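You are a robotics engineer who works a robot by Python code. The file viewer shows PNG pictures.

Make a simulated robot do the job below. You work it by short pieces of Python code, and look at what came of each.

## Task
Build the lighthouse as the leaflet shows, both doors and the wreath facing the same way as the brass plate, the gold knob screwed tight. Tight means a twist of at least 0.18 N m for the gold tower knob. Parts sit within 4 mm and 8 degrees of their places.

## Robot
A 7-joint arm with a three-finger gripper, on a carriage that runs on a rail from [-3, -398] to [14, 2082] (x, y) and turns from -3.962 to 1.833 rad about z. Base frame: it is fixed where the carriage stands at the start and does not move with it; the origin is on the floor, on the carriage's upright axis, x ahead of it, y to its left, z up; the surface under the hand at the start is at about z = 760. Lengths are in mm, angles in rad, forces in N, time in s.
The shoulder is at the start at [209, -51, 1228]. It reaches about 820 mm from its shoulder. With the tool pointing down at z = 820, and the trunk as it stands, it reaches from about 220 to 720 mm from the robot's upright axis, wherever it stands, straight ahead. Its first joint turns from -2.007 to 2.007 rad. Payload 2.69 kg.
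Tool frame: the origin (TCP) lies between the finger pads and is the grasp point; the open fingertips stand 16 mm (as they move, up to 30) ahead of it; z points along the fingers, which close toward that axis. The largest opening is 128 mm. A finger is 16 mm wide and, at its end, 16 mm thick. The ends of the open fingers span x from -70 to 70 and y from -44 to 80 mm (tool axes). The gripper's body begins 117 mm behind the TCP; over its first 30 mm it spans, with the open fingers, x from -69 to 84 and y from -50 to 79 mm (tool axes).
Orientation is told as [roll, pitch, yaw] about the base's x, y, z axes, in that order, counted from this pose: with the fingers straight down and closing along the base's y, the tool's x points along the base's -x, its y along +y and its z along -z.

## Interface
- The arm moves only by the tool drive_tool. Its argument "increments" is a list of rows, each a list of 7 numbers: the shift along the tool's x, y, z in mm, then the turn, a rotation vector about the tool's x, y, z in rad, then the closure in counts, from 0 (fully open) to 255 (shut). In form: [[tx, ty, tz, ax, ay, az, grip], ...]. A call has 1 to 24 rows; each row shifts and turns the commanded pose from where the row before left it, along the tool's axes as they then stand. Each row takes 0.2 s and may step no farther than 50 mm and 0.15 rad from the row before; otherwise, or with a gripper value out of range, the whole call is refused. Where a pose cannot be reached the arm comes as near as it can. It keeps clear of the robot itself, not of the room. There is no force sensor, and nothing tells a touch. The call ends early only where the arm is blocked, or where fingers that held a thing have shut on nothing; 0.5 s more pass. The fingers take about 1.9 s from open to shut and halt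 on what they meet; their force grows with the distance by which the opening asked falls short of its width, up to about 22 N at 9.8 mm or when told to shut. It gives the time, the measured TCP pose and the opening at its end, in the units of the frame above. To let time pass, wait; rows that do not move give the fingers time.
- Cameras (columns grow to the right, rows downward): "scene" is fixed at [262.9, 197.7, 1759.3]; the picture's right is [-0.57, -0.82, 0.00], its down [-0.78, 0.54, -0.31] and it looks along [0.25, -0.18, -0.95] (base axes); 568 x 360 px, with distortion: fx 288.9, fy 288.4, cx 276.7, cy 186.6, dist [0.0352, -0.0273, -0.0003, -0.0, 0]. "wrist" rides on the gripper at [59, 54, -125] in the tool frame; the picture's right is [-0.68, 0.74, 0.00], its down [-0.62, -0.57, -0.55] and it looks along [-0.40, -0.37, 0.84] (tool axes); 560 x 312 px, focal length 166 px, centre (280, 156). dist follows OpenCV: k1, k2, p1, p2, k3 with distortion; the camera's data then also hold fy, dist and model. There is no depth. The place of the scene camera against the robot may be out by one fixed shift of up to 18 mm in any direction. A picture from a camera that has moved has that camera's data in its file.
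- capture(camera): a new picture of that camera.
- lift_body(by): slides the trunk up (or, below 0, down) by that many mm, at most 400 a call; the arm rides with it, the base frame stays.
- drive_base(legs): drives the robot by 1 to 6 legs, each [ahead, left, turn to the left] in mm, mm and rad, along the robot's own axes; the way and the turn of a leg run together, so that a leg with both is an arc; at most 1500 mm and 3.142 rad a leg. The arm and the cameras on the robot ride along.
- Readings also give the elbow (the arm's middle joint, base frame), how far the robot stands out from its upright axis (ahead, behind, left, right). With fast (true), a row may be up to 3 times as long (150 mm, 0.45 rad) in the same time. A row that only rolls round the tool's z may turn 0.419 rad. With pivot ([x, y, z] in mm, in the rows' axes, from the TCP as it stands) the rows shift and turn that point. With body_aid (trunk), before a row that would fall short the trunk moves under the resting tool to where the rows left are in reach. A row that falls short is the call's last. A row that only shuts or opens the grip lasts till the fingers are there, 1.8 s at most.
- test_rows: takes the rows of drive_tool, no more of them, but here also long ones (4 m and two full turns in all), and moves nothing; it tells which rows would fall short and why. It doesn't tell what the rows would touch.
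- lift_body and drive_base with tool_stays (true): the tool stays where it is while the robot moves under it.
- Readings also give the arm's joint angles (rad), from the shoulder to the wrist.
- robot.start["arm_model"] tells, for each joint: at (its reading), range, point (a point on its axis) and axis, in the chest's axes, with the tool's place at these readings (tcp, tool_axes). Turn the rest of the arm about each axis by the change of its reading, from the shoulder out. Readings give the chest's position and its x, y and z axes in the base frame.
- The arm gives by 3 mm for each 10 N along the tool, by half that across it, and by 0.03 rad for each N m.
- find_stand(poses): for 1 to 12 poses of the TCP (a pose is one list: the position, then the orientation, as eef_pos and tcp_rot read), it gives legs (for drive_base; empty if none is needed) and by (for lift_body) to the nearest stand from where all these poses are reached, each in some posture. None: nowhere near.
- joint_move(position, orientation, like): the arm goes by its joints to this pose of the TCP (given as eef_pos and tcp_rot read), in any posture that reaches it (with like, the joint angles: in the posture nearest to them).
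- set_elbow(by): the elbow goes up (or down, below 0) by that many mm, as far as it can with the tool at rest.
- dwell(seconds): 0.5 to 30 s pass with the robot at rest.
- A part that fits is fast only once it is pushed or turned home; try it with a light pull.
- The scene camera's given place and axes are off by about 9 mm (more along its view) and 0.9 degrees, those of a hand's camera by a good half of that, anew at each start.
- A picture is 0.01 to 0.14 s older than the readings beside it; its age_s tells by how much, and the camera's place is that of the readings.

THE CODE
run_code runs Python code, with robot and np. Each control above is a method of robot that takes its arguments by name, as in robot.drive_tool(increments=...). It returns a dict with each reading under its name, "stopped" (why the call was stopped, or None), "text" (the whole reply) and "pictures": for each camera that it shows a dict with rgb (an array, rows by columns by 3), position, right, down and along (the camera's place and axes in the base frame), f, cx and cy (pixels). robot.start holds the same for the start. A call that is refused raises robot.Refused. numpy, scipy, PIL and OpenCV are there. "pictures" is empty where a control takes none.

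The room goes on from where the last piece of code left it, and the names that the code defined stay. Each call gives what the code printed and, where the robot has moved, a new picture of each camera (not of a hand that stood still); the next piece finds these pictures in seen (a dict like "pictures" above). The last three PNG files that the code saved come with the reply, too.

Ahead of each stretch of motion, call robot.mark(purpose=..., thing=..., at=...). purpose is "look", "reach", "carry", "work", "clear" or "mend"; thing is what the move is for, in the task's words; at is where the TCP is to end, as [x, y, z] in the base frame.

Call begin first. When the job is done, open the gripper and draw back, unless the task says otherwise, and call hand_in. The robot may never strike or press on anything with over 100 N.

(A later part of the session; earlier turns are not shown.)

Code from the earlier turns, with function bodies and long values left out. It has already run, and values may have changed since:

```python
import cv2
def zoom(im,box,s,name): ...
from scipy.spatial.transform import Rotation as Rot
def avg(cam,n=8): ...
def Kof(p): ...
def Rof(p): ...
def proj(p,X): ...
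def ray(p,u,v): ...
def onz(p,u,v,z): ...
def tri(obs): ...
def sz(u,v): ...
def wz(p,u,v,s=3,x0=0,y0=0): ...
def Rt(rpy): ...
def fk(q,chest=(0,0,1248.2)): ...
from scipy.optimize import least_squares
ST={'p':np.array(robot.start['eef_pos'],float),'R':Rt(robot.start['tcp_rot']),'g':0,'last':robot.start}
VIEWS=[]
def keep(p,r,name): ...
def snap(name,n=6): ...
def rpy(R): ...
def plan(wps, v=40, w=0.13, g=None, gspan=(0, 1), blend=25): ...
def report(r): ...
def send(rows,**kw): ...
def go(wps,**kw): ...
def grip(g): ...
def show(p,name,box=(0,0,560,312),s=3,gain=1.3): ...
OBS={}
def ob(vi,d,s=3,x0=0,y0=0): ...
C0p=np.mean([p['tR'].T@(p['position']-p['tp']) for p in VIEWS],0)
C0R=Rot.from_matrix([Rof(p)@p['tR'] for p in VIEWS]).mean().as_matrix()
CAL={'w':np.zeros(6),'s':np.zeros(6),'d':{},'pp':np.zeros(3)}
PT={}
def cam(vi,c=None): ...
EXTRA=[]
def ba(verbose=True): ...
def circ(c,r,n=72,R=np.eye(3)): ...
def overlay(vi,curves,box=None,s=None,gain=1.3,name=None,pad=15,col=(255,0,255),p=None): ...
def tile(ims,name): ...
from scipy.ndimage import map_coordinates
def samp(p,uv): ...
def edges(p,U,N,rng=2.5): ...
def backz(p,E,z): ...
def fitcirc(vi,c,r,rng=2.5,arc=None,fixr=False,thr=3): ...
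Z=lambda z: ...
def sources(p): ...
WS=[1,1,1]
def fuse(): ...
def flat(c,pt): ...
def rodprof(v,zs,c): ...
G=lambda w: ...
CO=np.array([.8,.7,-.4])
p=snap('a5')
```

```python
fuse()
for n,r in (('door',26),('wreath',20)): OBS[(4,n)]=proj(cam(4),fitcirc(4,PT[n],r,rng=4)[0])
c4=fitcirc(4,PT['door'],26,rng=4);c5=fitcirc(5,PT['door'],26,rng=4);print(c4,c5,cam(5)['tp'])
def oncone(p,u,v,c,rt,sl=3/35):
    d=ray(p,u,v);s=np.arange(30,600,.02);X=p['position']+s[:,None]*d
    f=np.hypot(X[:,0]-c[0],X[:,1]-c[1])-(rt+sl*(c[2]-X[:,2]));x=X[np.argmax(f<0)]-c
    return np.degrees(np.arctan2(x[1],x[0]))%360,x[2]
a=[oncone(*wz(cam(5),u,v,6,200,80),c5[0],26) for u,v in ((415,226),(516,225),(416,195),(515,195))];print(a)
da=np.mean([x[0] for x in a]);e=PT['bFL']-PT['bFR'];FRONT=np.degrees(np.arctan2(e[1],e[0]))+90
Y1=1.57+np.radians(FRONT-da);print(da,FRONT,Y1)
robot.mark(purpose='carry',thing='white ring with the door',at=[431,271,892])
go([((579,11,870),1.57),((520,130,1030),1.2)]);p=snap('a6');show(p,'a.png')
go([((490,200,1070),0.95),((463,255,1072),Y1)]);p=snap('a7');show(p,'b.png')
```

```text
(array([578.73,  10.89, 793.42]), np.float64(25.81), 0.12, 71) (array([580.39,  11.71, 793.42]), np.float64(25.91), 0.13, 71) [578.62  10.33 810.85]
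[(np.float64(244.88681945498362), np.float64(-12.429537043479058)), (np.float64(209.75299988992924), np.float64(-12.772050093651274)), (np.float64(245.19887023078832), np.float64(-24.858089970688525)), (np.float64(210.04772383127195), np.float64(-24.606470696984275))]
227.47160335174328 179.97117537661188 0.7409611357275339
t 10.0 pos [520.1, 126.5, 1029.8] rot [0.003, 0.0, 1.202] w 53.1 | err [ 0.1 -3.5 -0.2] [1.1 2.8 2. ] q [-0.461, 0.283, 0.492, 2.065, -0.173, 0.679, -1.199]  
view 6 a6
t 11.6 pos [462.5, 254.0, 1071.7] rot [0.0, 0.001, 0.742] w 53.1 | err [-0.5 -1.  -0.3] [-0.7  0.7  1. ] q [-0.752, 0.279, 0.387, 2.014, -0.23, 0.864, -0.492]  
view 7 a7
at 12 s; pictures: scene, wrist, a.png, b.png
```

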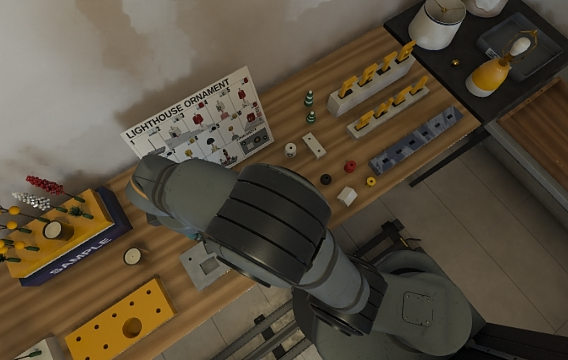

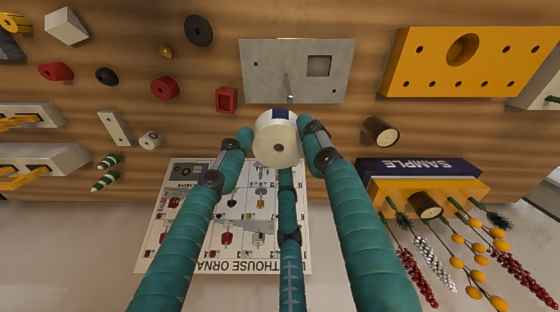

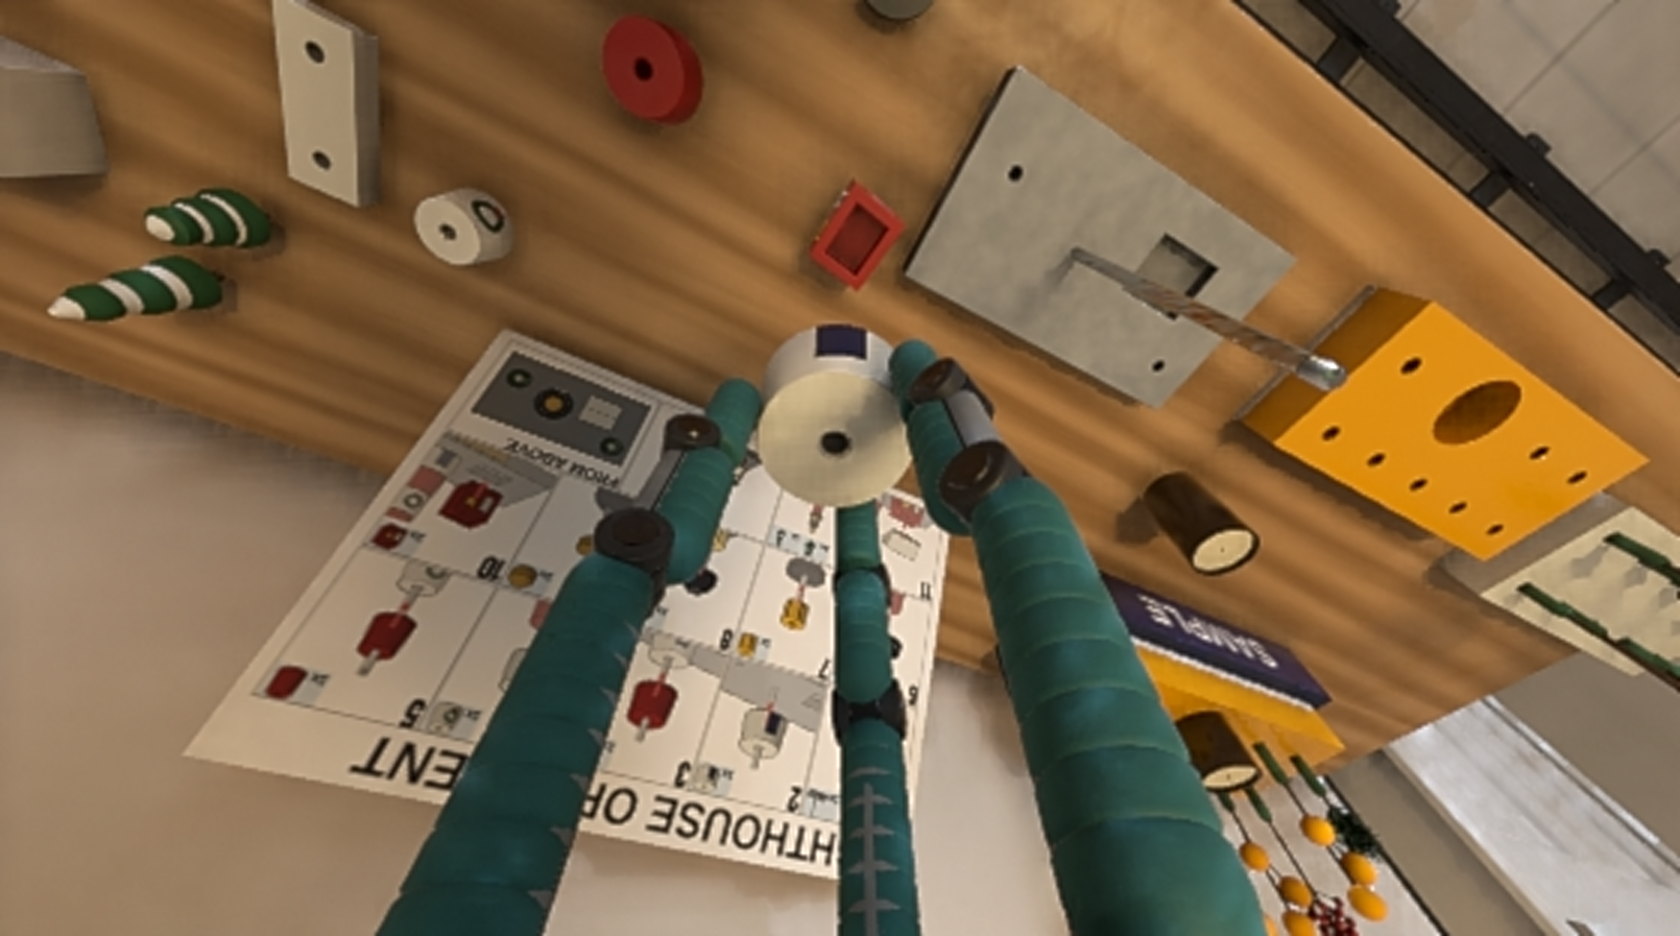

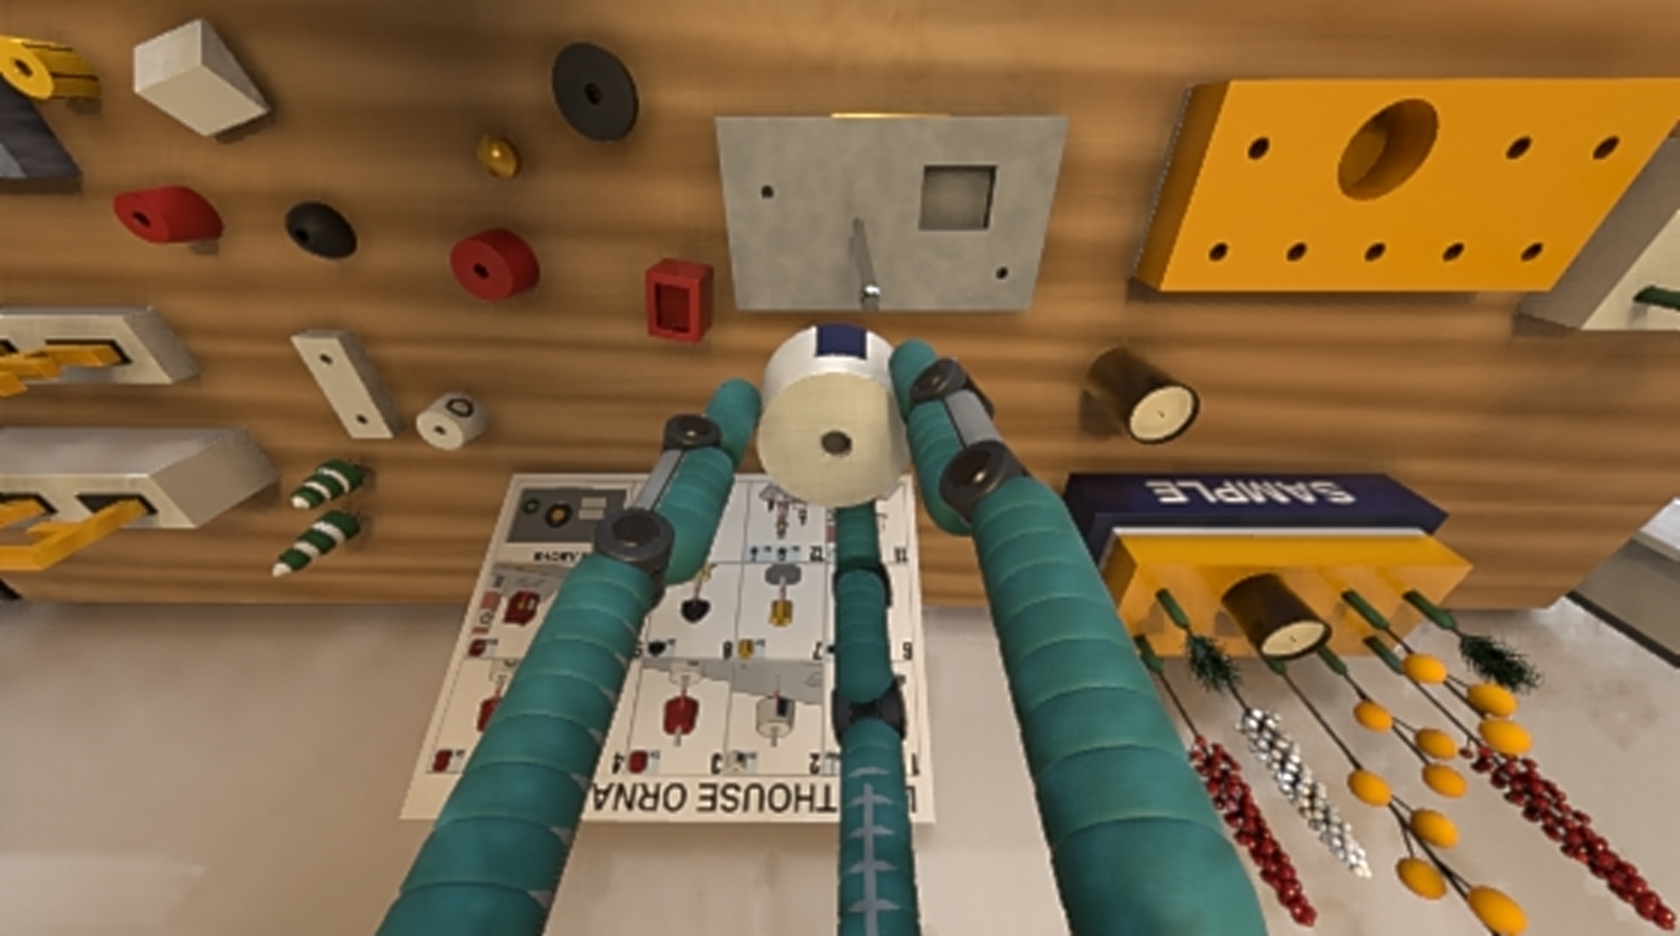

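```python
fuse()
ob(6,dict(h1=(314,51),h2=(321,160),wreath=(447,232),redL=(643,69),hR=(1015,173),hL=(1158,366),bFR=(1020,66),bFL=(1296,259),bBL=(1157,407),bBR=(904,272),lf1=(503,330),o1=(1411,366),o2=(1331,433),o3=(1376,459),o4=(1418,484),o5=(1458,507),o6=(1495,529),o7=(1539,453),o8=(1578,477),lf2=(184,754),treeT=(47,312),treeS=(146,226)))
ob(7,dict(h1=(324,359),h2=(362,419),wreath=(440,430),redL=(480,270),redS=(140,219),dome=(307,227),gal=(593,93),knob=(499,157),hR=(767,191),hL=(1002,272),bFR=(715,116),bFL=(1068,116),bBL=(1031,310),bBR=(737,310),lf1=(512,474),o1=(1259,148),o2=(1218,251),o3=(1297,251),o4=(1375,251),o5=(1453,251),o6=(1532,251),o7=(1519,148),o8=(1606,148),lf2=(401,819),treeT=(273,575),treeS=(292,507)))
ob(3,dict(o1=(1583,727),o2=(1469,761),o3=(1481,788),o4=(1492,813),o5=(1502,835),o6=(1511,855),o7=(1600,811),o8=(1605,834)))
ob(2,dict(o1=(1444,650),o2=(1367,681),o3=(1385,706),o4=(1403,727),o5=(1419,747),o6=(1433,765),treeS=(388,252)))
ob(1,dict(lf2=(982,868),treeS=(773,498)))
ob(4,dict(hR=(505,163.5)),1)
ba(['rodtop','door'])
tile([overlay(v,[circ(PT['rodtop'],4),circ(PT['rodtop']-Z(12),4)],pad=12,s=14) for v in (2,6,7)],'a.png')
tile([rodprof(v,np.arange(1015,775,-.25),PT['rodtop']) for v in (2,3,4,6,7)],'b.png')
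```

```text
cost 207.09424507502962 dof 207 w [-0.19  3.69 -0.45  0.93  1.17  5.12] sd [0.71 0.76 3.86 1.54 1.43 1.39] s [-13.55  -2.07  -3.57  -6.2   -1.99  -3.31] pp [-0.47 -0.65 -0.01]
 big 1 rodfoot [-0.1  -0.85]
 big 2 bFR [ 1.28 -0.09]
 big 7 dome [-0.1   1.72]
door [577.34   8.95 794.79] [0.88 0.88 4.27]
rodtop [ 431.53  269.87 1001.99] [0.8  0.9  3.89]
view 2 box (508, 250, 552, 287) s 14 size (616, 518)
view 6 box (420, 105, 462, 141) s 14 size (588, 504)
view 7 box (276, 81, 307, 115) s 14 size (434, 476)
at 12 s; pictures: a.png, b.png
```

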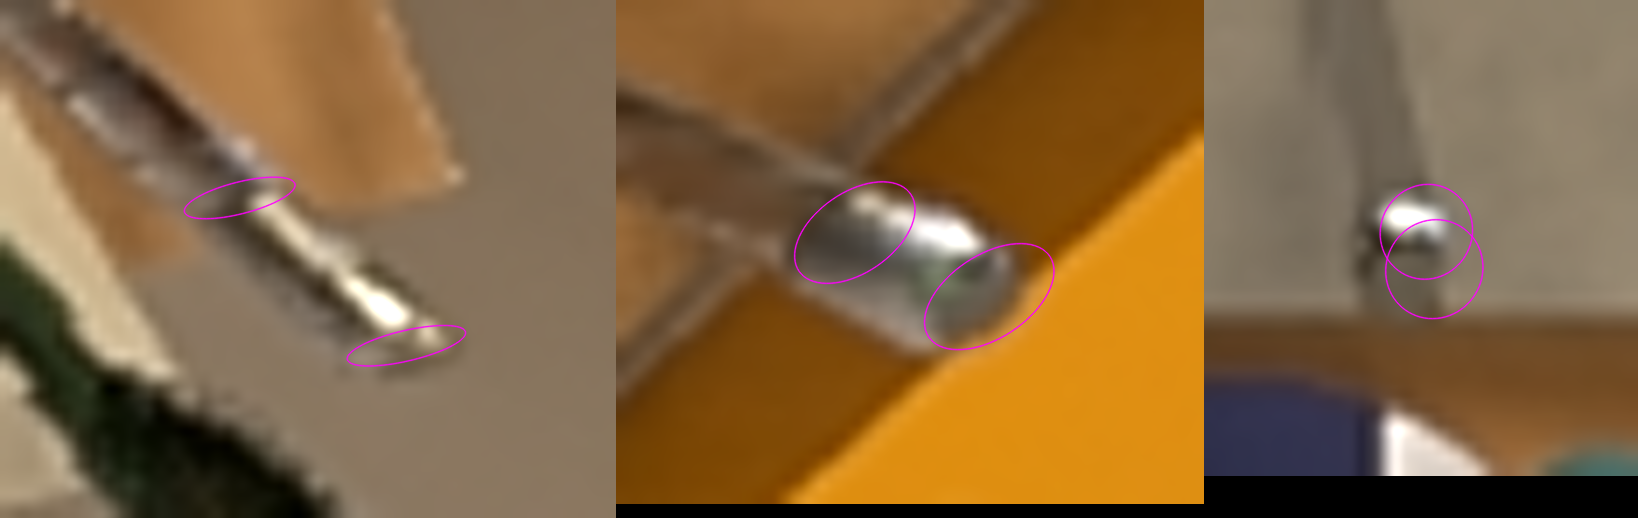

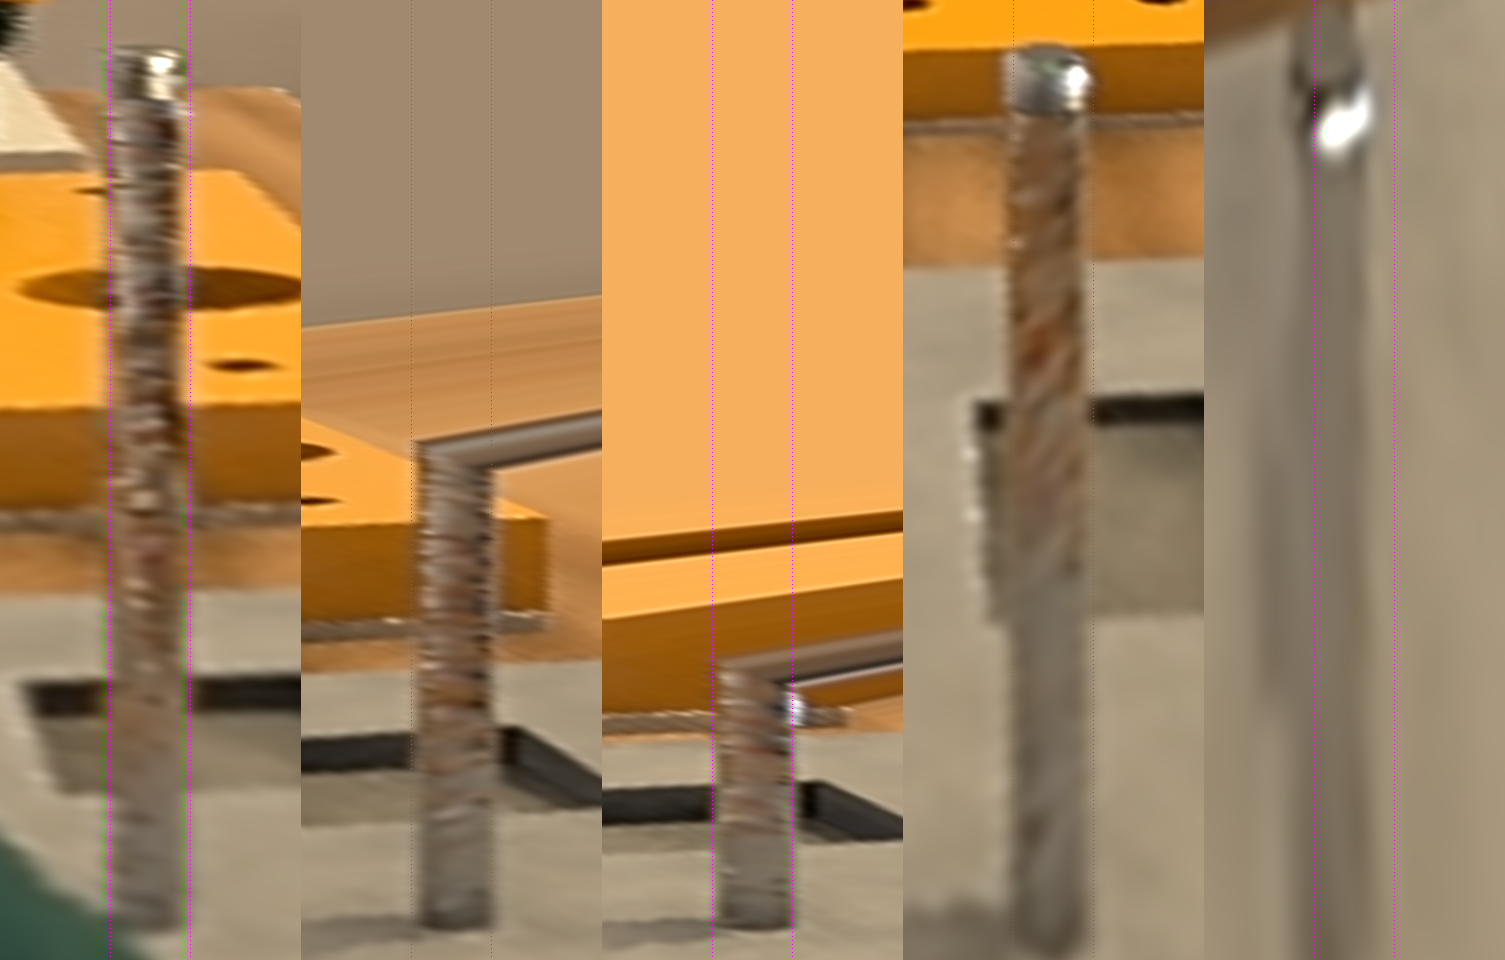

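```python
RL=[]
def rodobs(v,z,off):
    p=cam(v);c=PT['rodtop'];n=np.r_[c[:2]-p['position'][:2],0];n/=np.linalg.norm(n);e=np.array([-n[1],n[0],0]);RL.append((v,proj(p,np.r_[c[:2],z]+off*e)))
for a in ((2,980,-.5),(2,810,-.3),(3,890,.4),(3,795,.4),(4,835,.4),(4,795,.4),(6,980,-.6),(6,880,-.5),(6,800,-.3),(7,965,-2.4),(7,810,-2.4)): rodobs(*a)
def rodline(c,pt):
    r=[]
    for v,u in RL:
        a,b=proj(cam(v,c),[pt['rodfoot'],pt['rodfoot']+(pt['rodtop']-pt['rodfoot'])*.5]);d=(b-a)/np.linalg.norm(b-a);r.append(((u-a)[0]*d[1]-(u-a)[1]*d[0])/.2)
    return r
ob(6,dict(rodtop=(975-616,298)),14,420,105);ob(7,dict(rodtop=(1405-1204,280)),14,276,81);ob(2,dict(rodtop=(412,352)),14,508,250)
for k in ((7,'dome'),(2,'bFR'),(1,'rodfoot')): OBS.pop(k)
def held(v,zt,r,**kw):
    p=cam(v);c=fitcirc(v,p['tp']+p['tR']@Z(zt),r,**kw);return p['tR'].T@(c[0]-p['tp']),c[1:],proj(p,c[0])
print([held(v,17,26) for v in (5,6,7)])
U5=held(5,17,26)[2]
def axis5(c,pt):
    p=cam(5,c);zt=cam(4,c)['tp'][2]+.2-pt['door'][2];return (proj(p,p['tp']+p['tR']@Z(zt))-U5)/.3
EXTRA[:]=[flat,rodline,axis5,lambda c,pt:[(c['w'][2]+1.8)/1.2]]
ba(['rodtop','rodfoot','door','bFL','bFR','bBL','bBR','redL'])
zt=cam(4)['tp'][2]+.2-PT['door'][2];print(zt,[held(v,zt,26) for v in (5,6,7)])
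def srcs(vs):
    for v in vs:
        p=cam(v);print(v,*[np.r_[s[0]-p['tp'],Rot.from_matrix(s[1]@p['tR'].T).as_rotvec()*1000].round(1) for s in sources(VIEWS[v])])
srcs([0,1,2,3,4,6,7]);print(cam(7)['tp'],rpy(cam(7)['tR'])*1000)
```

```text
[(array([-0.21, -0.81, 17.  ]), (np.float64(25.9), 0.13, 71), array([277.24, 146.72])), (array([-1.76, -1.08, 17.  ]), (np.float64(26.0), 0.2, 62), array([278.11, 147.88])), (array([-1.82, -1.49, 17.  ]), (np.float64(25.88), 0.16, 63), array([277.85, 148.15]))]
cost 173.83427997652862 dof 219 w [-0.2   4.29 -1.68  1.49  0.94  5.54] sd [0.46 0.54 1.15 1.42 1.25 1.26] s [-12.89  -7.23  -1.09  -1.42  -1.09  -2.63] pp [-0.4  -0.65  0.  ]
 big 2 rodfoot [-0.77 -1.11]
bBL [496.3  409.49 786.68] [0.75 0.8  1.3 ]
bBR [495.6  169.32 783.64] [0.83 0.66 2.73]
bFL [367.85 409.13 786.77] [0.7  0.74 1.3 ]
bFR [366.54 170.83 786.74] [0.58 0.53 1.29]
door [577.19   9.03 795.82] [0.41 0.42 1.54]
redL [462.39 -21.58 795.88] [0.5  0.44 1.35]
rodfoot [431.6  267.88 786.88] [0.56 0.48 1.29]
rodtop [ 431.68  267.85 1004.33] [0.57 0.44 1.22]
15.005364487682414 [(array([ 0.12, -0.05, 15.01]), (np.float64(25.78), 0.13, 71), array([277.25, 146.72])), (array([-1.43, -0.36, 15.01]), (np.float64(25.87), 0.19, 62), array([278.1, 147.9])), (array([-1.47, -0.74, 15.  ]), (np.float64(25.77), 0.19, 63), array([277.85, 148.14]))]
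0 [ 0.8  0.4  0.3 -0.  -1.2  0.3] [-0.5 -0.2 -0.7 -0.6 -0.1 -0.3] [-0.  -0.3  0.7 -0.  -1.2  0.3]
1 [-0.7 -0.4  0.2 -1.6 -1.6 -1. ] [ 0.2  0.4 -0.1 -0.7 -1.1 -1.8] [ 0.4  0.2 -0.5  0.5  3.4 -3.9]
2 [-0.  -0.1 -0.4  0.7 -1.7  0.3] [-0.7  0.1  1.   1.6 -2.1  1.7] [ 0.7 -1.4  0.8  3.8 -1.  -1.7]
3 [-0.5 -0.   0.2 -0.6 -1.1  1.1] [ 0.8 -0.5 -0.7 -2.5  1.8 -0.2] [-1.1  1.3 -0.7 -2.6 -1.1  5.1]
4 [ 0.   0.6 -0.4 -0.9  0.4  0.4] [ 0.2  0.  -0.9 -2.2  1.8 -0.6] [-0.7 -0.1  1.4  3.1 -2.6 -0.6]
6 [ 0.7 -1.3  0.2  0.2  1.4  1.3] [ 0.4 -0.1 -0.9 -1.1  1.7  1.7] [-0.2  1.5  0.8 -0.9 -1.4 -0.7]
7 [ 0.2  0.1 -0.3  2.7  0.9 -0. ] [ 0.1 -0.8 -0.5 -0.1  2.1  0.6] [-0.1  0.4  0.4  3.3  0.2 -1.1]
[ 462.28  253.88 1072.03] [ -2.59   2.1  742.03]
at 12 s; pictures: none, as the robot has not moved
```

```python
def ringc(v,c,rt=25.85,rb=29,h=35):
    p=cam(v);C=p['tp']+p['tR']@np.array(c);return [circ(C,rt,R=p['tR']),circ(C+p['tR']@Z(h),rb,R=p['tR'])]
tile([overlay(v,ringc(v,(.12,-.05,15)),box=(230,100,320,185),s=9,gain=g) for v,g in ((5,1.7),(7,1.4))],'a.png')
def shift(va,vb,u,v,h=5,rng=3):
    g=np.stack(np.meshgrid(np.arange(-h,h+.1,.5),np.arange(-h,h+.1,.5)),-1)+[u,v];A=samp(VIEWS[va],g);A=A-A.mean((0,1));A/=np.linalg.norm(A)
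    def f(d):
        B=samp(VIEWS[vb],g+d);B=B-B.mean((0,1));return (B/np.linalg.norm(B)-A).ravel()
    s=least_squares(f,[0.1,0.1],diff_step=None);return s.x,round(1-s.cost,3)
for n,(u,v) in dict(hole=(277.5,146),doorTL=(269,117),doorTR=(285.5,117),doorBL=(269,108),doorBR=(285.5,108),fL=(229,143),fR=(313,125),fF=(286,191)).items(): print(n,shift(5,6,u,v,4),shift(5,7,u,v,4))
```

```text
view 5 box (230, 100, 320, 185) s 9 size (810, 765)
view 7 box (230, 100, 320, 185) s 9 size (810, 765)
hole (array([0.7, 1.5]), np.float32(0.962)) (array([1.39, 1.55]), np.float32(0.892))
doorTL (array([2.99, 1.08]), np.float32(0.983)) (array([3.09, 1.03]), np.float32(0.979))
doorTR (array([2.78, 1.92]), np.float32(0.988)) (array([2.77, 1.86]), np.float32(0.968))
doorBL (array([3.01, 1.05]), np.float32(0.98)) (array([2.85, 5.25]), np.float32(0.691))
doorBR (array([2.55, 2.01]), np.float32(0.829)) (array([2.87, 6.38]), np.float32(0.685))
fL (array([0.92, 0.16]), np.float32(0.848)) (array([0.01, 0.03]), np.float32(0.788))
fR (array([-1.46,  0.64]), np.float32(0.787)) (array([-2.07,  0.56]), np.float32(0.493))
fF (array([ 0.41, -0.84]), np.float32(0.893)) (array([ 0.1, -1.2]), np.float32(0.747))
at 12 s; pictures: a.png
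```

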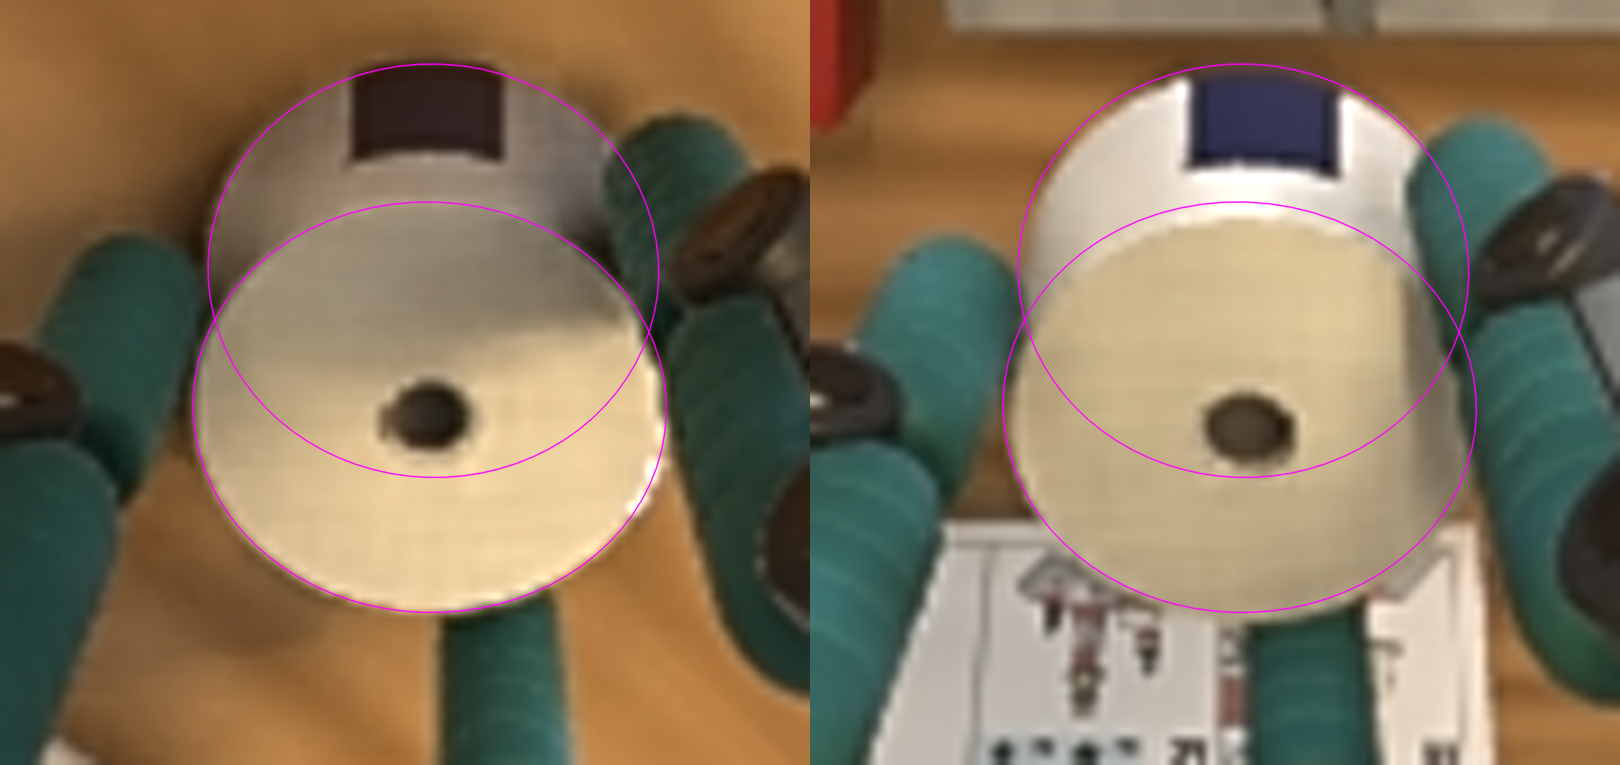

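```python
NRM={}
def basis(n):
    n=np.array(n,float);a=np.cross([0,1,0],n);a/=np.linalg.norm(a);return a,np.cross(n,a)
def track(n,v,ref=None,rng=4,thr=.93,h=5):
    p=cam(v);X=PT[n];u=proj(p,X)
    if not(8<u[0]<551 and 8<u[1]<303) or (X-p['position'])@p['along']<30: return None
    refs=[a for a,b in OBS if b==n and a!='s' and a!=v] if ref is None else [ref]
    if not refs: return None
    un=lambda x:x/np.linalg.norm(x)
    ref=max(refs,key=lambda a:un(VIEWS[a]['position']-X)@un(p['position']-X));q=cam(ref)
    a,b=basis(NRM.get(n,(0,0,1)))
    J=lambda c:np.stack([proj(c,X+a)-proj(c,X),proj(c,X+b)-proj(c,X)],1)
    A=J(q)@np.linalg.inv(J(p));sc=np.linalg.svd(A)[1]
    if sc.max()>2.3 or sc.min()<.43: return None
    h=h*max(1,1/np.sqrt(sc.prod()));st=.25
    gr=lambda H:np.stack(np.meshgrid(np.arange(-H,H+1)*st,np.arange(-H,H+1)*st),-1)
    H=int(h/st);Rn=int(rng/st)
    rm=lambda c,g:cv2.remap(c['rgbf'],g[...,0].astype(np.float32),g[...,1].astype(np.float32),cv2.INTER_CUBIC,borderMode=cv2.BORDER_REPLICATE)
    T=cv2.GaussianBlur(rm(q,gr(H)@A.T+OBS[(ref,n)]),(0,0),2);I=cv2.GaussianBlur(rm(p,gr(H+Rn)+u),(0,0),2)
    M=cv2.matchTemplate(I,T,cv2.TM_CCOEFF_NORMED);j,i=np.unravel_index(M.argmax(),M.shape)
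    if M.max()<thr or min(i,j)<1 or max(i,j)>2*Rn-1: return None
    sub=lambda a,b,c:.5*(a-c)/(a-2*b+c)
    return u+st*(np.array([i+sub(*M[j,i-1:i+2]),j+sub(*M[j-1:j+2,i])])-Rn)
d=PT['lf2']-PT['lf1'];LN=np.cross(d,[0,1,0]);LN/=np.linalg.norm(LN)
def onplane(p,u,v,X0,n):
    d=ray(p,u,v);return p['position']+d*((X0-p['position'])@n)/(d@n)
LM=['h1','h2','hR','hL','bFL','bFR','bBL','bBR','lf1','lf2','pc3','pc4']+['o%d'%i for i in range(1,9)]
k=0
for v in (7,6):
    p=cam(v);m=np.zeros((312,560),np.uint8)
    cv2.fillPoly(m,[np.int32(proj(p,[PT['lf1'],PT['lf2'],PT['lf2']+[0,420,0],PT['lf1']+[0,420,0]]))],255)
    f=p['rgbf'];m[(f[...,1]>f[...,0]+8)]=0;m[100:200,195:345]=0;m[:,275:310]=0;m=cv2.erode(m,np.ones((11,11),np.uint8))
    for u in cv2.goodFeaturesToTrack(cv2.GaussianBlur(f.mean(2),(0,0),1),16,.05,9,mask=m)[:,0]:
        X=onplane(p,*u,PT['lf1'],LN)
        if all(np.linalg.norm(X-PT[n])>15 for n in LM):
            n='L%d'%k;k+=1;PT[n]=X;NRM[n]=LN;OBS[(v,n)]=u.astype(float);LM.append(n)
for n in LM:
    if n[0]=='L':
        for v in (6,7,1,2,3,4,0):
            if (v,n) not in OBS:
                u=track(n,v)
                if u is not None: OBS[(v,n)]=u
LM=[n for n in LM if sum(b==n for a,b in OBS)>=2];print(len(LM),[sum(a==v for a,b in OBS) for v in range(8)])
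EXTRA[2]=lambda c,pt:axis5(c,pt)/4
OBS.pop((2,'rodfoot'))
ba(['rodtop','rodfoot','door','bFL','bFR','bBL','bBR','redL'])
def locate(v,verbose=True,add=False):
    v%=len(VIEWS);fuse();O={n:track(n,v) for n in LM};O={n:u for n,u in O.items() if u is not None}
    def res(d):
        c=dict(CAL,d={v:d});e=((proj(cam(v,c),[PT[n] for n in O])-list(O.values()))/.25).ravel() if O else np.zeros(0)
        return np.r_[d/[.5,.5,.5,1.8,1.8,1.8],np.sign(e)*np.sqrt(4*np.log1p(e*e/4))]
    s=least_squares(res,np.zeros(6));CAL['d'][v]=s.x;p=cam(v)
    if add:
        for n,u in O.items():
            if np.abs(proj(p,PT[n])-u).max()<.9: OBS[(v,n)]=u
    if verbose: print('loc',v,len(O),'rms px %.2f'%(.25*np.sqrt(np.mean(s.fun**2))),'tcp',p['tp'],'rpy',rpy(p['tR'])*1000,'sd',np.sqrt(np.diag(np.linalg.inv(s.jac.T@s.jac))))
    return p
zt=cam(4)['tp'][2]+.2-PT['door'][2];HO=(held(7,zt,26)[0]+held(6,zt,26)[0])/2;p=cam(7);print(HO,p['tp'],rpy(p['tR']))
a=[oncone(*wz(p,u-810,v,9,230,100),p['tp']+p['tR']@HO,26) for u,v in ((1187,170),(1340,177),(1188,120),(1339,125))];da=np.mean([x[0] for x in a])
e=PT['bFL']-PT['bFR']+PT['bBL']-PT['bBR'];FRONT=np.degrees(np.arctan2(e[1],e[0]))+90
Y1=rpy(p['tR'])[2]+np.radians(FRONT-da);print(da,FRONT,Y1)
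srcs([0,1,2,3,4,6,7])
```

```text
41 [12, 25, 33, 20, 3, 0, 41, 44]
Traceback (most recent call last):
  File "code15", line 47, in <module>
    ba(['rodtop','rodfoot','door','bFL','bFR','bBL','bBR','redL'])
    ~~^^^^^^^^^^^^^^^^^^^^^^^^^^^^^^^^^^^^^^^^^^^^^^^^^^^^^^^^^^^^
  File "code5", line 41, in ba
    s=least_squares(res,x0);c,pt=un(s.x);CAL.update(c);PT.update(pt)
  File "code5", line 39, in res
    for f in EXTRA: r.append(np.ravel(f(c,pt)))
                                      ~^^^^^^
  File "code9", line 14, in flat
    z=np.array([pt[n][2] for n in ('bBL','bFL','bFR','hL','hR','rodfoot')]);z2=np.array([pt[n][2] for n in ('h1','h2','pc1','pc2','pc3','pc4')])
                ~~^^^
KeyError: 'rodfoot'
at 12 s; pictures: none, as the robot has not moved
```

```python
OBS[(7,'rodfoot')]=proj(cam(7),PT['rodfoot'])
ba(['rodtop','rodfoot','door','bFL','bFR','bBL','bBR','redL'])
def locate(v,verbose=True,add=False):
    v%=len(VIEWS);fuse();O={n:track(n,v) for n in LM};O={n:u for n,u in O.items() if u is not None}
    def res(d):
        c=dict(CAL,d={v:d});e=((proj(cam(v,c),[PT[n] for n in O])-list(O.values()))/.25).ravel() if O else np.zeros(0)
        return np.r_[d/[.5,.5,.5,1.8,1.8,1.8],np.sign(e)*np.sqrt(4*np.log1p(e*e/4))]
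    s=least_squares(res,np.zeros(6));CAL['d'][v]=s.x;p=cam(v)
    if add:
        for n,u in O.items():
            if np.abs(proj(p,PT[n])-u).max()<.9: OBS[(v,n)]=u
    if verbose: print('loc',v,len(O),'rms px %.2f'%(.25*np.sqrt(np.mean(s.fun**2))),'tcp',p['tp'],'rpy',rpy(p['tR'])*1000,'sd',np.sqrt(np.diag(np.linalg.inv(s.jac.T@s.jac))))
    return p
zt=cam(4)['tp'][2]+.2-PT['door'][2];HO=(held(7,zt,26)[0]+held(6,zt,26)[0])/2;p=cam(7);print(HO,p['tp'],rpy(p['tR']))
a=[oncone(*wz(p,u-810,v,9,230,100),p['tp']+p['tR']@HO,26) for u,v in ((1187,170),(1340,177),(1188,120),(1339,125))];da=np.mean([x[0] for x in a])
e=PT['bFL']-PT['bFR']+PT['bBL']-PT['bBR'];FRONT=np.degrees(np.arctan2(e[1],e[0]))+90
Y1=rpy(p['tR'])[2]+np.radians(FRONT-da);print(da,FRONT,Y1)
srcs([0,1,2,3,4,6,7])
```

```text
cost 167.26724453597268 dof 264 w [ 0.36  4.25 -1.68  2.17  0.55  5.76] sd [0.56 0.57 1.15 1.26 1.22 1.23] s [-13.17  -8.15  -0.57  -0.78  -1.22  -2.59] pp [-0.5  -0.62 -0.01]
bBL [496.36 409.48 786.36] [0.77 0.82 1.28]
bBR [495.68 168.95 783.32] [0.86 0.7  2.72]
bFL [367.79 409.08 786.46] [0.73 0.77 1.28]
bFR [366.46 170.51 786.42] [0.61 0.58 1.27]
door [577.09   8.45 796.09] [0.67 0.69 1.89]
redL [462.38 -22.03 795.88] [0.52 0.5  1.34]
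rodfoot [431.61 267.49 786.47] [0.59 0.53 1.28]
rodtop [ 431.64  267.51 1004.26] [0.58 0.52 1.21]
[-0.86 -0.5  14.66] [ 462.34  253.89 1072.23] [-0.    0.    0.74]
175.50950355168467 179.75839598971845 0.8163497226550365
0 [ 0.7  0.5  0.3 -0.2 -1.   0.9] [-0.6 -0.1 -0.7 -0.8  0.1  0.4] [-0.1 -0.2  0.7 -0.2 -1.   0.9]
1 [-0.6 -0.5  0.2 -1.2 -0.9 -1.5] [ 0.2  0.3 -0.1 -0.4 -0.4 -2.3] [ 0.5  0.1 -0.5  0.8  4.1 -4.5]
2 [ 0.  -0.2 -0.3  1.1 -2.1  0.3] [-0.6  0.   1.   1.9 -2.5  1.6] [ 0.7 -1.5  0.9  4.1 -1.3 -1.7]
3 [-0.5  0.   0.3 -0.4 -1.3  1.2] [ 0.9 -0.4 -0.5 -2.3  1.6 -0.1] [-1.1  1.3 -0.6 -2.4 -1.3  5.2]
4 [ 0.1  0.6 -0.4 -0.7  0.6  0.3] [ 0.2  0.1 -0.8 -1.9  2.  -0.6] [-0.6 -0.1  1.4  3.3 -2.4 -0.7]
6 [ 0.7 -1.1  0.2 -0.   1.2  1.4] [ 0.3  0.  -1.  -1.3  1.5  1.8] [-0.2  1.7  0.8 -1.1 -1.6 -0.6]
7 [ 0.2  0.1 -0.5  2.5  1.1 -0.2] [ 0.  -0.8 -0.7 -0.3  2.3  0.4] [-0.1  0.4  0.2  3.2  0.4 -1.2]
at 12 s; pictures: none, as the robot has not moved
```

```python
CO=np.array([.8,.5,-.6])
ROD=PT['rodtop'].copy()
def over(z,yaw,ho,c=None):
    c=ROD if c is None else c;o=Rt([0,0,yaw])@ho;return np.array([c[0]-o[0],c[1]-o[1],z])
go([(over(1061,Y1,HO)+CO,Y1)],v=25);snap('a8');p=locate(-1);h=held(-1,zt,26);print(h,'ring-rod',p['tp']+p['tR']@(h[0]+Z(35))-ROD)
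tile([overlay(-1,ringc(-1,h[0])+[circ(ROD-Z(z),4) for z in (0,150,217)],box=(230,70,330,185),s=8)],'a.png')
```

```text
t 12.6 pos [430.6, 266.0, 1059.2] rot [-0.001, 0.002, 0.815] w 53.1 | err [-0.89 -1.73 -1.2 ] [-2.1  0.6 -1.3] q [-0.803, 0.271, 0.363, 2.133, -0.199, 0.752, -0.475]  
view 8 a8
loc 8 34 rms px 0.15 tcp [ 430.73  266.1  1059.53] rpy [ -2.08  -0.81 816.15] sd [0.23 0.22 0.2  0.45 0.79 0.36]
(array([-0.82, -0.7 , 14.67]), (np.float64(25.74), 0.12, 65), array([277.8 , 148.12])) ring-rod [ 0.26 -1.33  5.61]
view -1 box (230, 70, 330, 185) s 8 size (800, 920)
at 13 s; pictures: scene, wrist, a.png
```

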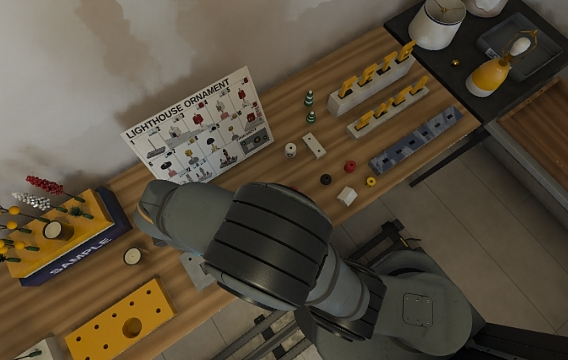

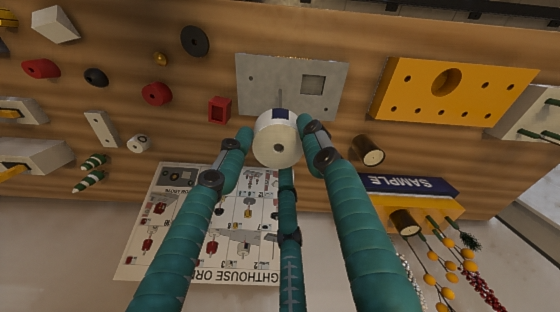

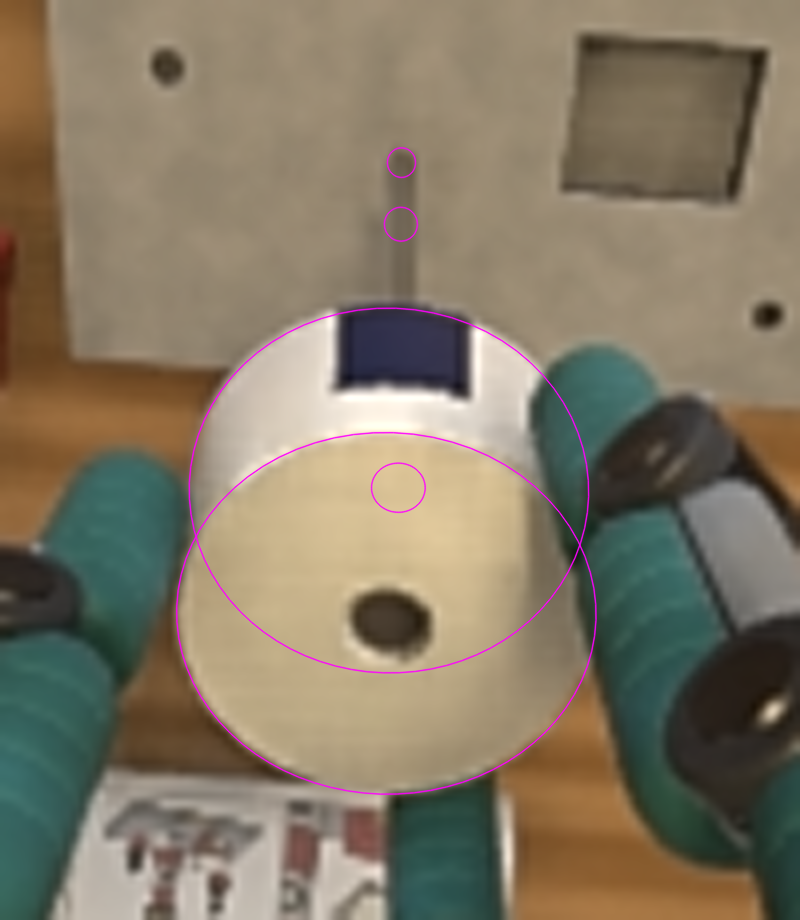

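```python
go([(ST['p']+[-.2,1.1,-3],None),(ST['p']+[-.2,1.1,-13],None)],v=4,blend=1);snap('a9');p=locate(-1);h=held(-1,zt,26);print(h,'ring-rod',p['tp']+p['tR']@(h[0]+Z(35))-ROD)
tile([overlay(-1,ringc(-1,HO),box=(230,70,330,185),s=6)],'a.png')
```

```text
t 13.9 pos [430.3, 267.5, 1046.2] rot [-0.004, 0.0, 0.814] w 53.1 | err [-0.99 -1.33 -1.2 ] [-2.7 -2.9 -2.3] q [-0.808, 0.274, 0.4, 2.143, -0.187, 0.696, -0.452]  
view 9 a9
loc 9 34 rms px 0.16 tcp [ 430.5   267.53 1046.95] rpy [ -2.69   0.17 814.83] sd [0.22 0.21 0.19 0.44 0.77 0.36]
(array([-0.84, -0.63, 14.66]), (np.float64(25.76), 0.11, 67), array([277.86, 148.09])) ring-rod [-0.01  0.1  -6.98]
view -1 box (230, 70, 330, 185) s 6 size (600, 690)
at 14 s; pictures: scene, wrist, a.png
```

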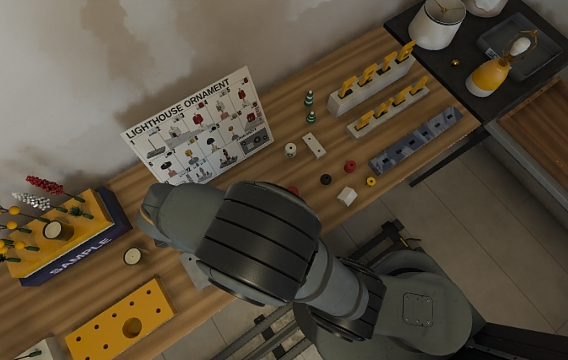

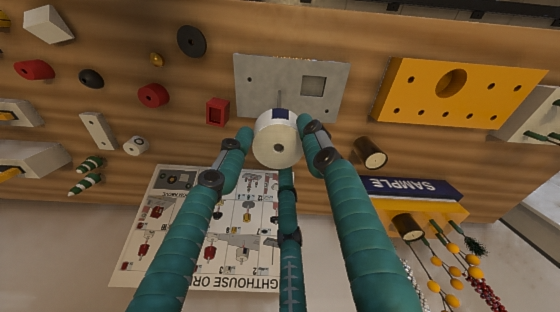

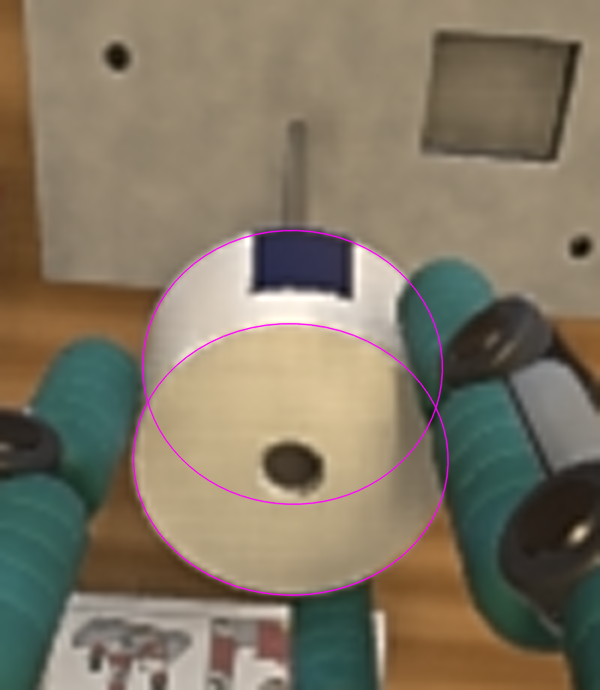

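```python
go([(ST['p']+[0,0,-62],None)],v=18);snap('a10');p=locate(-1);h=held(-1,zt,26);print(h,'ring-rod',p['tp']+p['tR']@(h[0]+Z(35))-ROD)
tile([overlay(-1,ringc(-1,HO)+[circ(ROD,3)],box=(230,70,330,195),s=7)],'a.png')
```

```text
t 15.6 pos [431.4, 268.4, 984.3] rot [-0.002, 0.0, 0.814] w 53.1 | err [ 0.11 -0.43 -1.1 ] [-1.4 -1.5 -2.3] q [-0.819, 0.291, 0.583, 2.182, -0.117, 0.438, -0.391]  
view 10 a10
loc 10 24 rms px 0.19 tcp [431.18 267.83 984.41] rpy [ -1.04   0.68 814.08] sd [0.19 0.2  0.17 0.42 0.8  0.35]
(array([-0.78, -0.65, 14.66]), (np.float64(25.7), 0.13, 65), array([277.81, 148.06])) ring-rod [  0.56   0.38 -69.51]
view -1 box (230, 70, 330, 195) s 7 size (700, 875)
at 16 s; pictures: scene, wrist, a.png
```

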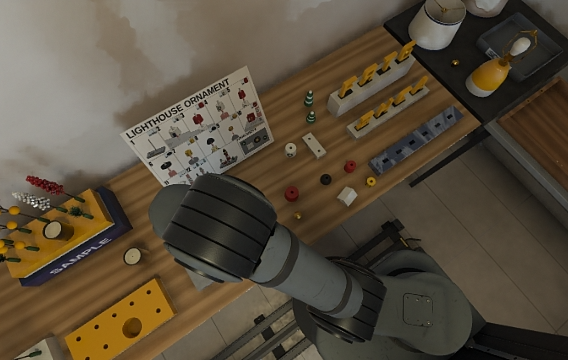

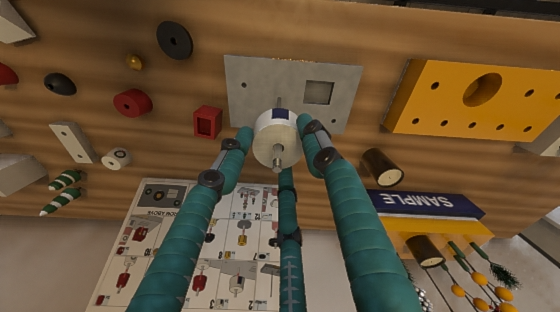

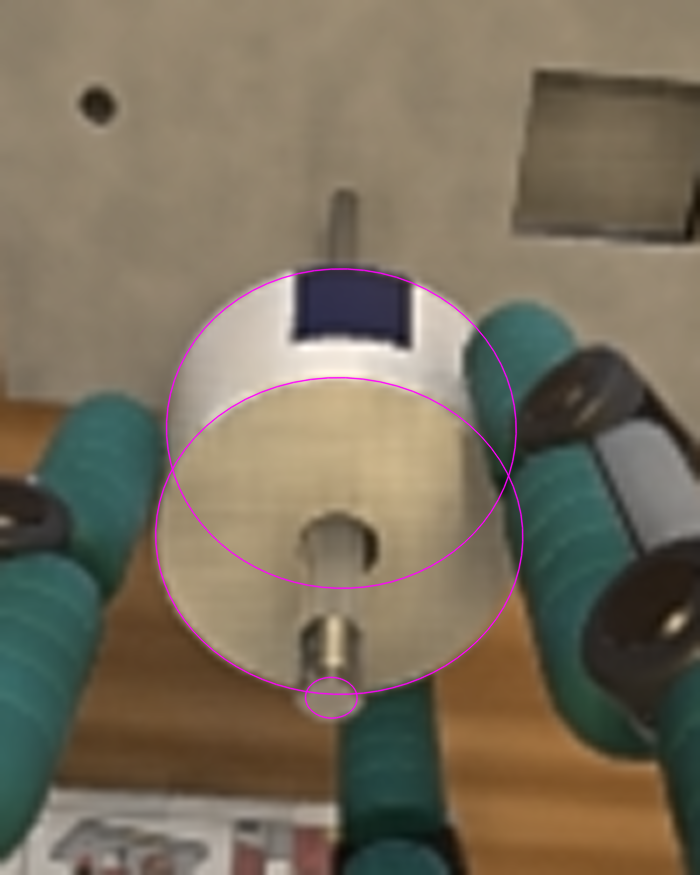

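```python
go([(ST['p']+[-.5,-.3,-92.5],None)],v=22);snap('a11');p=locate(-1);h=held(-1,zt,26);print(h,'ring-rod',p['tp']+p['tR']@(h[0]+Z(35))-ROD)
show(p,'a.png')
```

```text
t 17.1 pos [431.6, 266.8, 891.0] rot [-0.002, -0.002, 0.814] w 53.1 | err [ 0.81 -1.73 -1.9 ] [ 0.1 -2.8 -2.4] q [-0.834, 0.314, 0.897, 2.14, -0.054, 0.12, -0.298]  
view 11 a11
loc 11 11 rms px 0.25 tcp [431.11 267.72 892.58] rpy [ -2.29  -1.   814.43] sd [0.16 0.2  0.19 0.59 1.01 0.46]
(array([-0.72, -0.64, 14.67]), (np.float64(25.73), 0.11, 61), array([277.77, 148.01])) ring-rod [   0.54    0.25 -161.35]
at 17 s; pictures: scene, wrist, a.png
```

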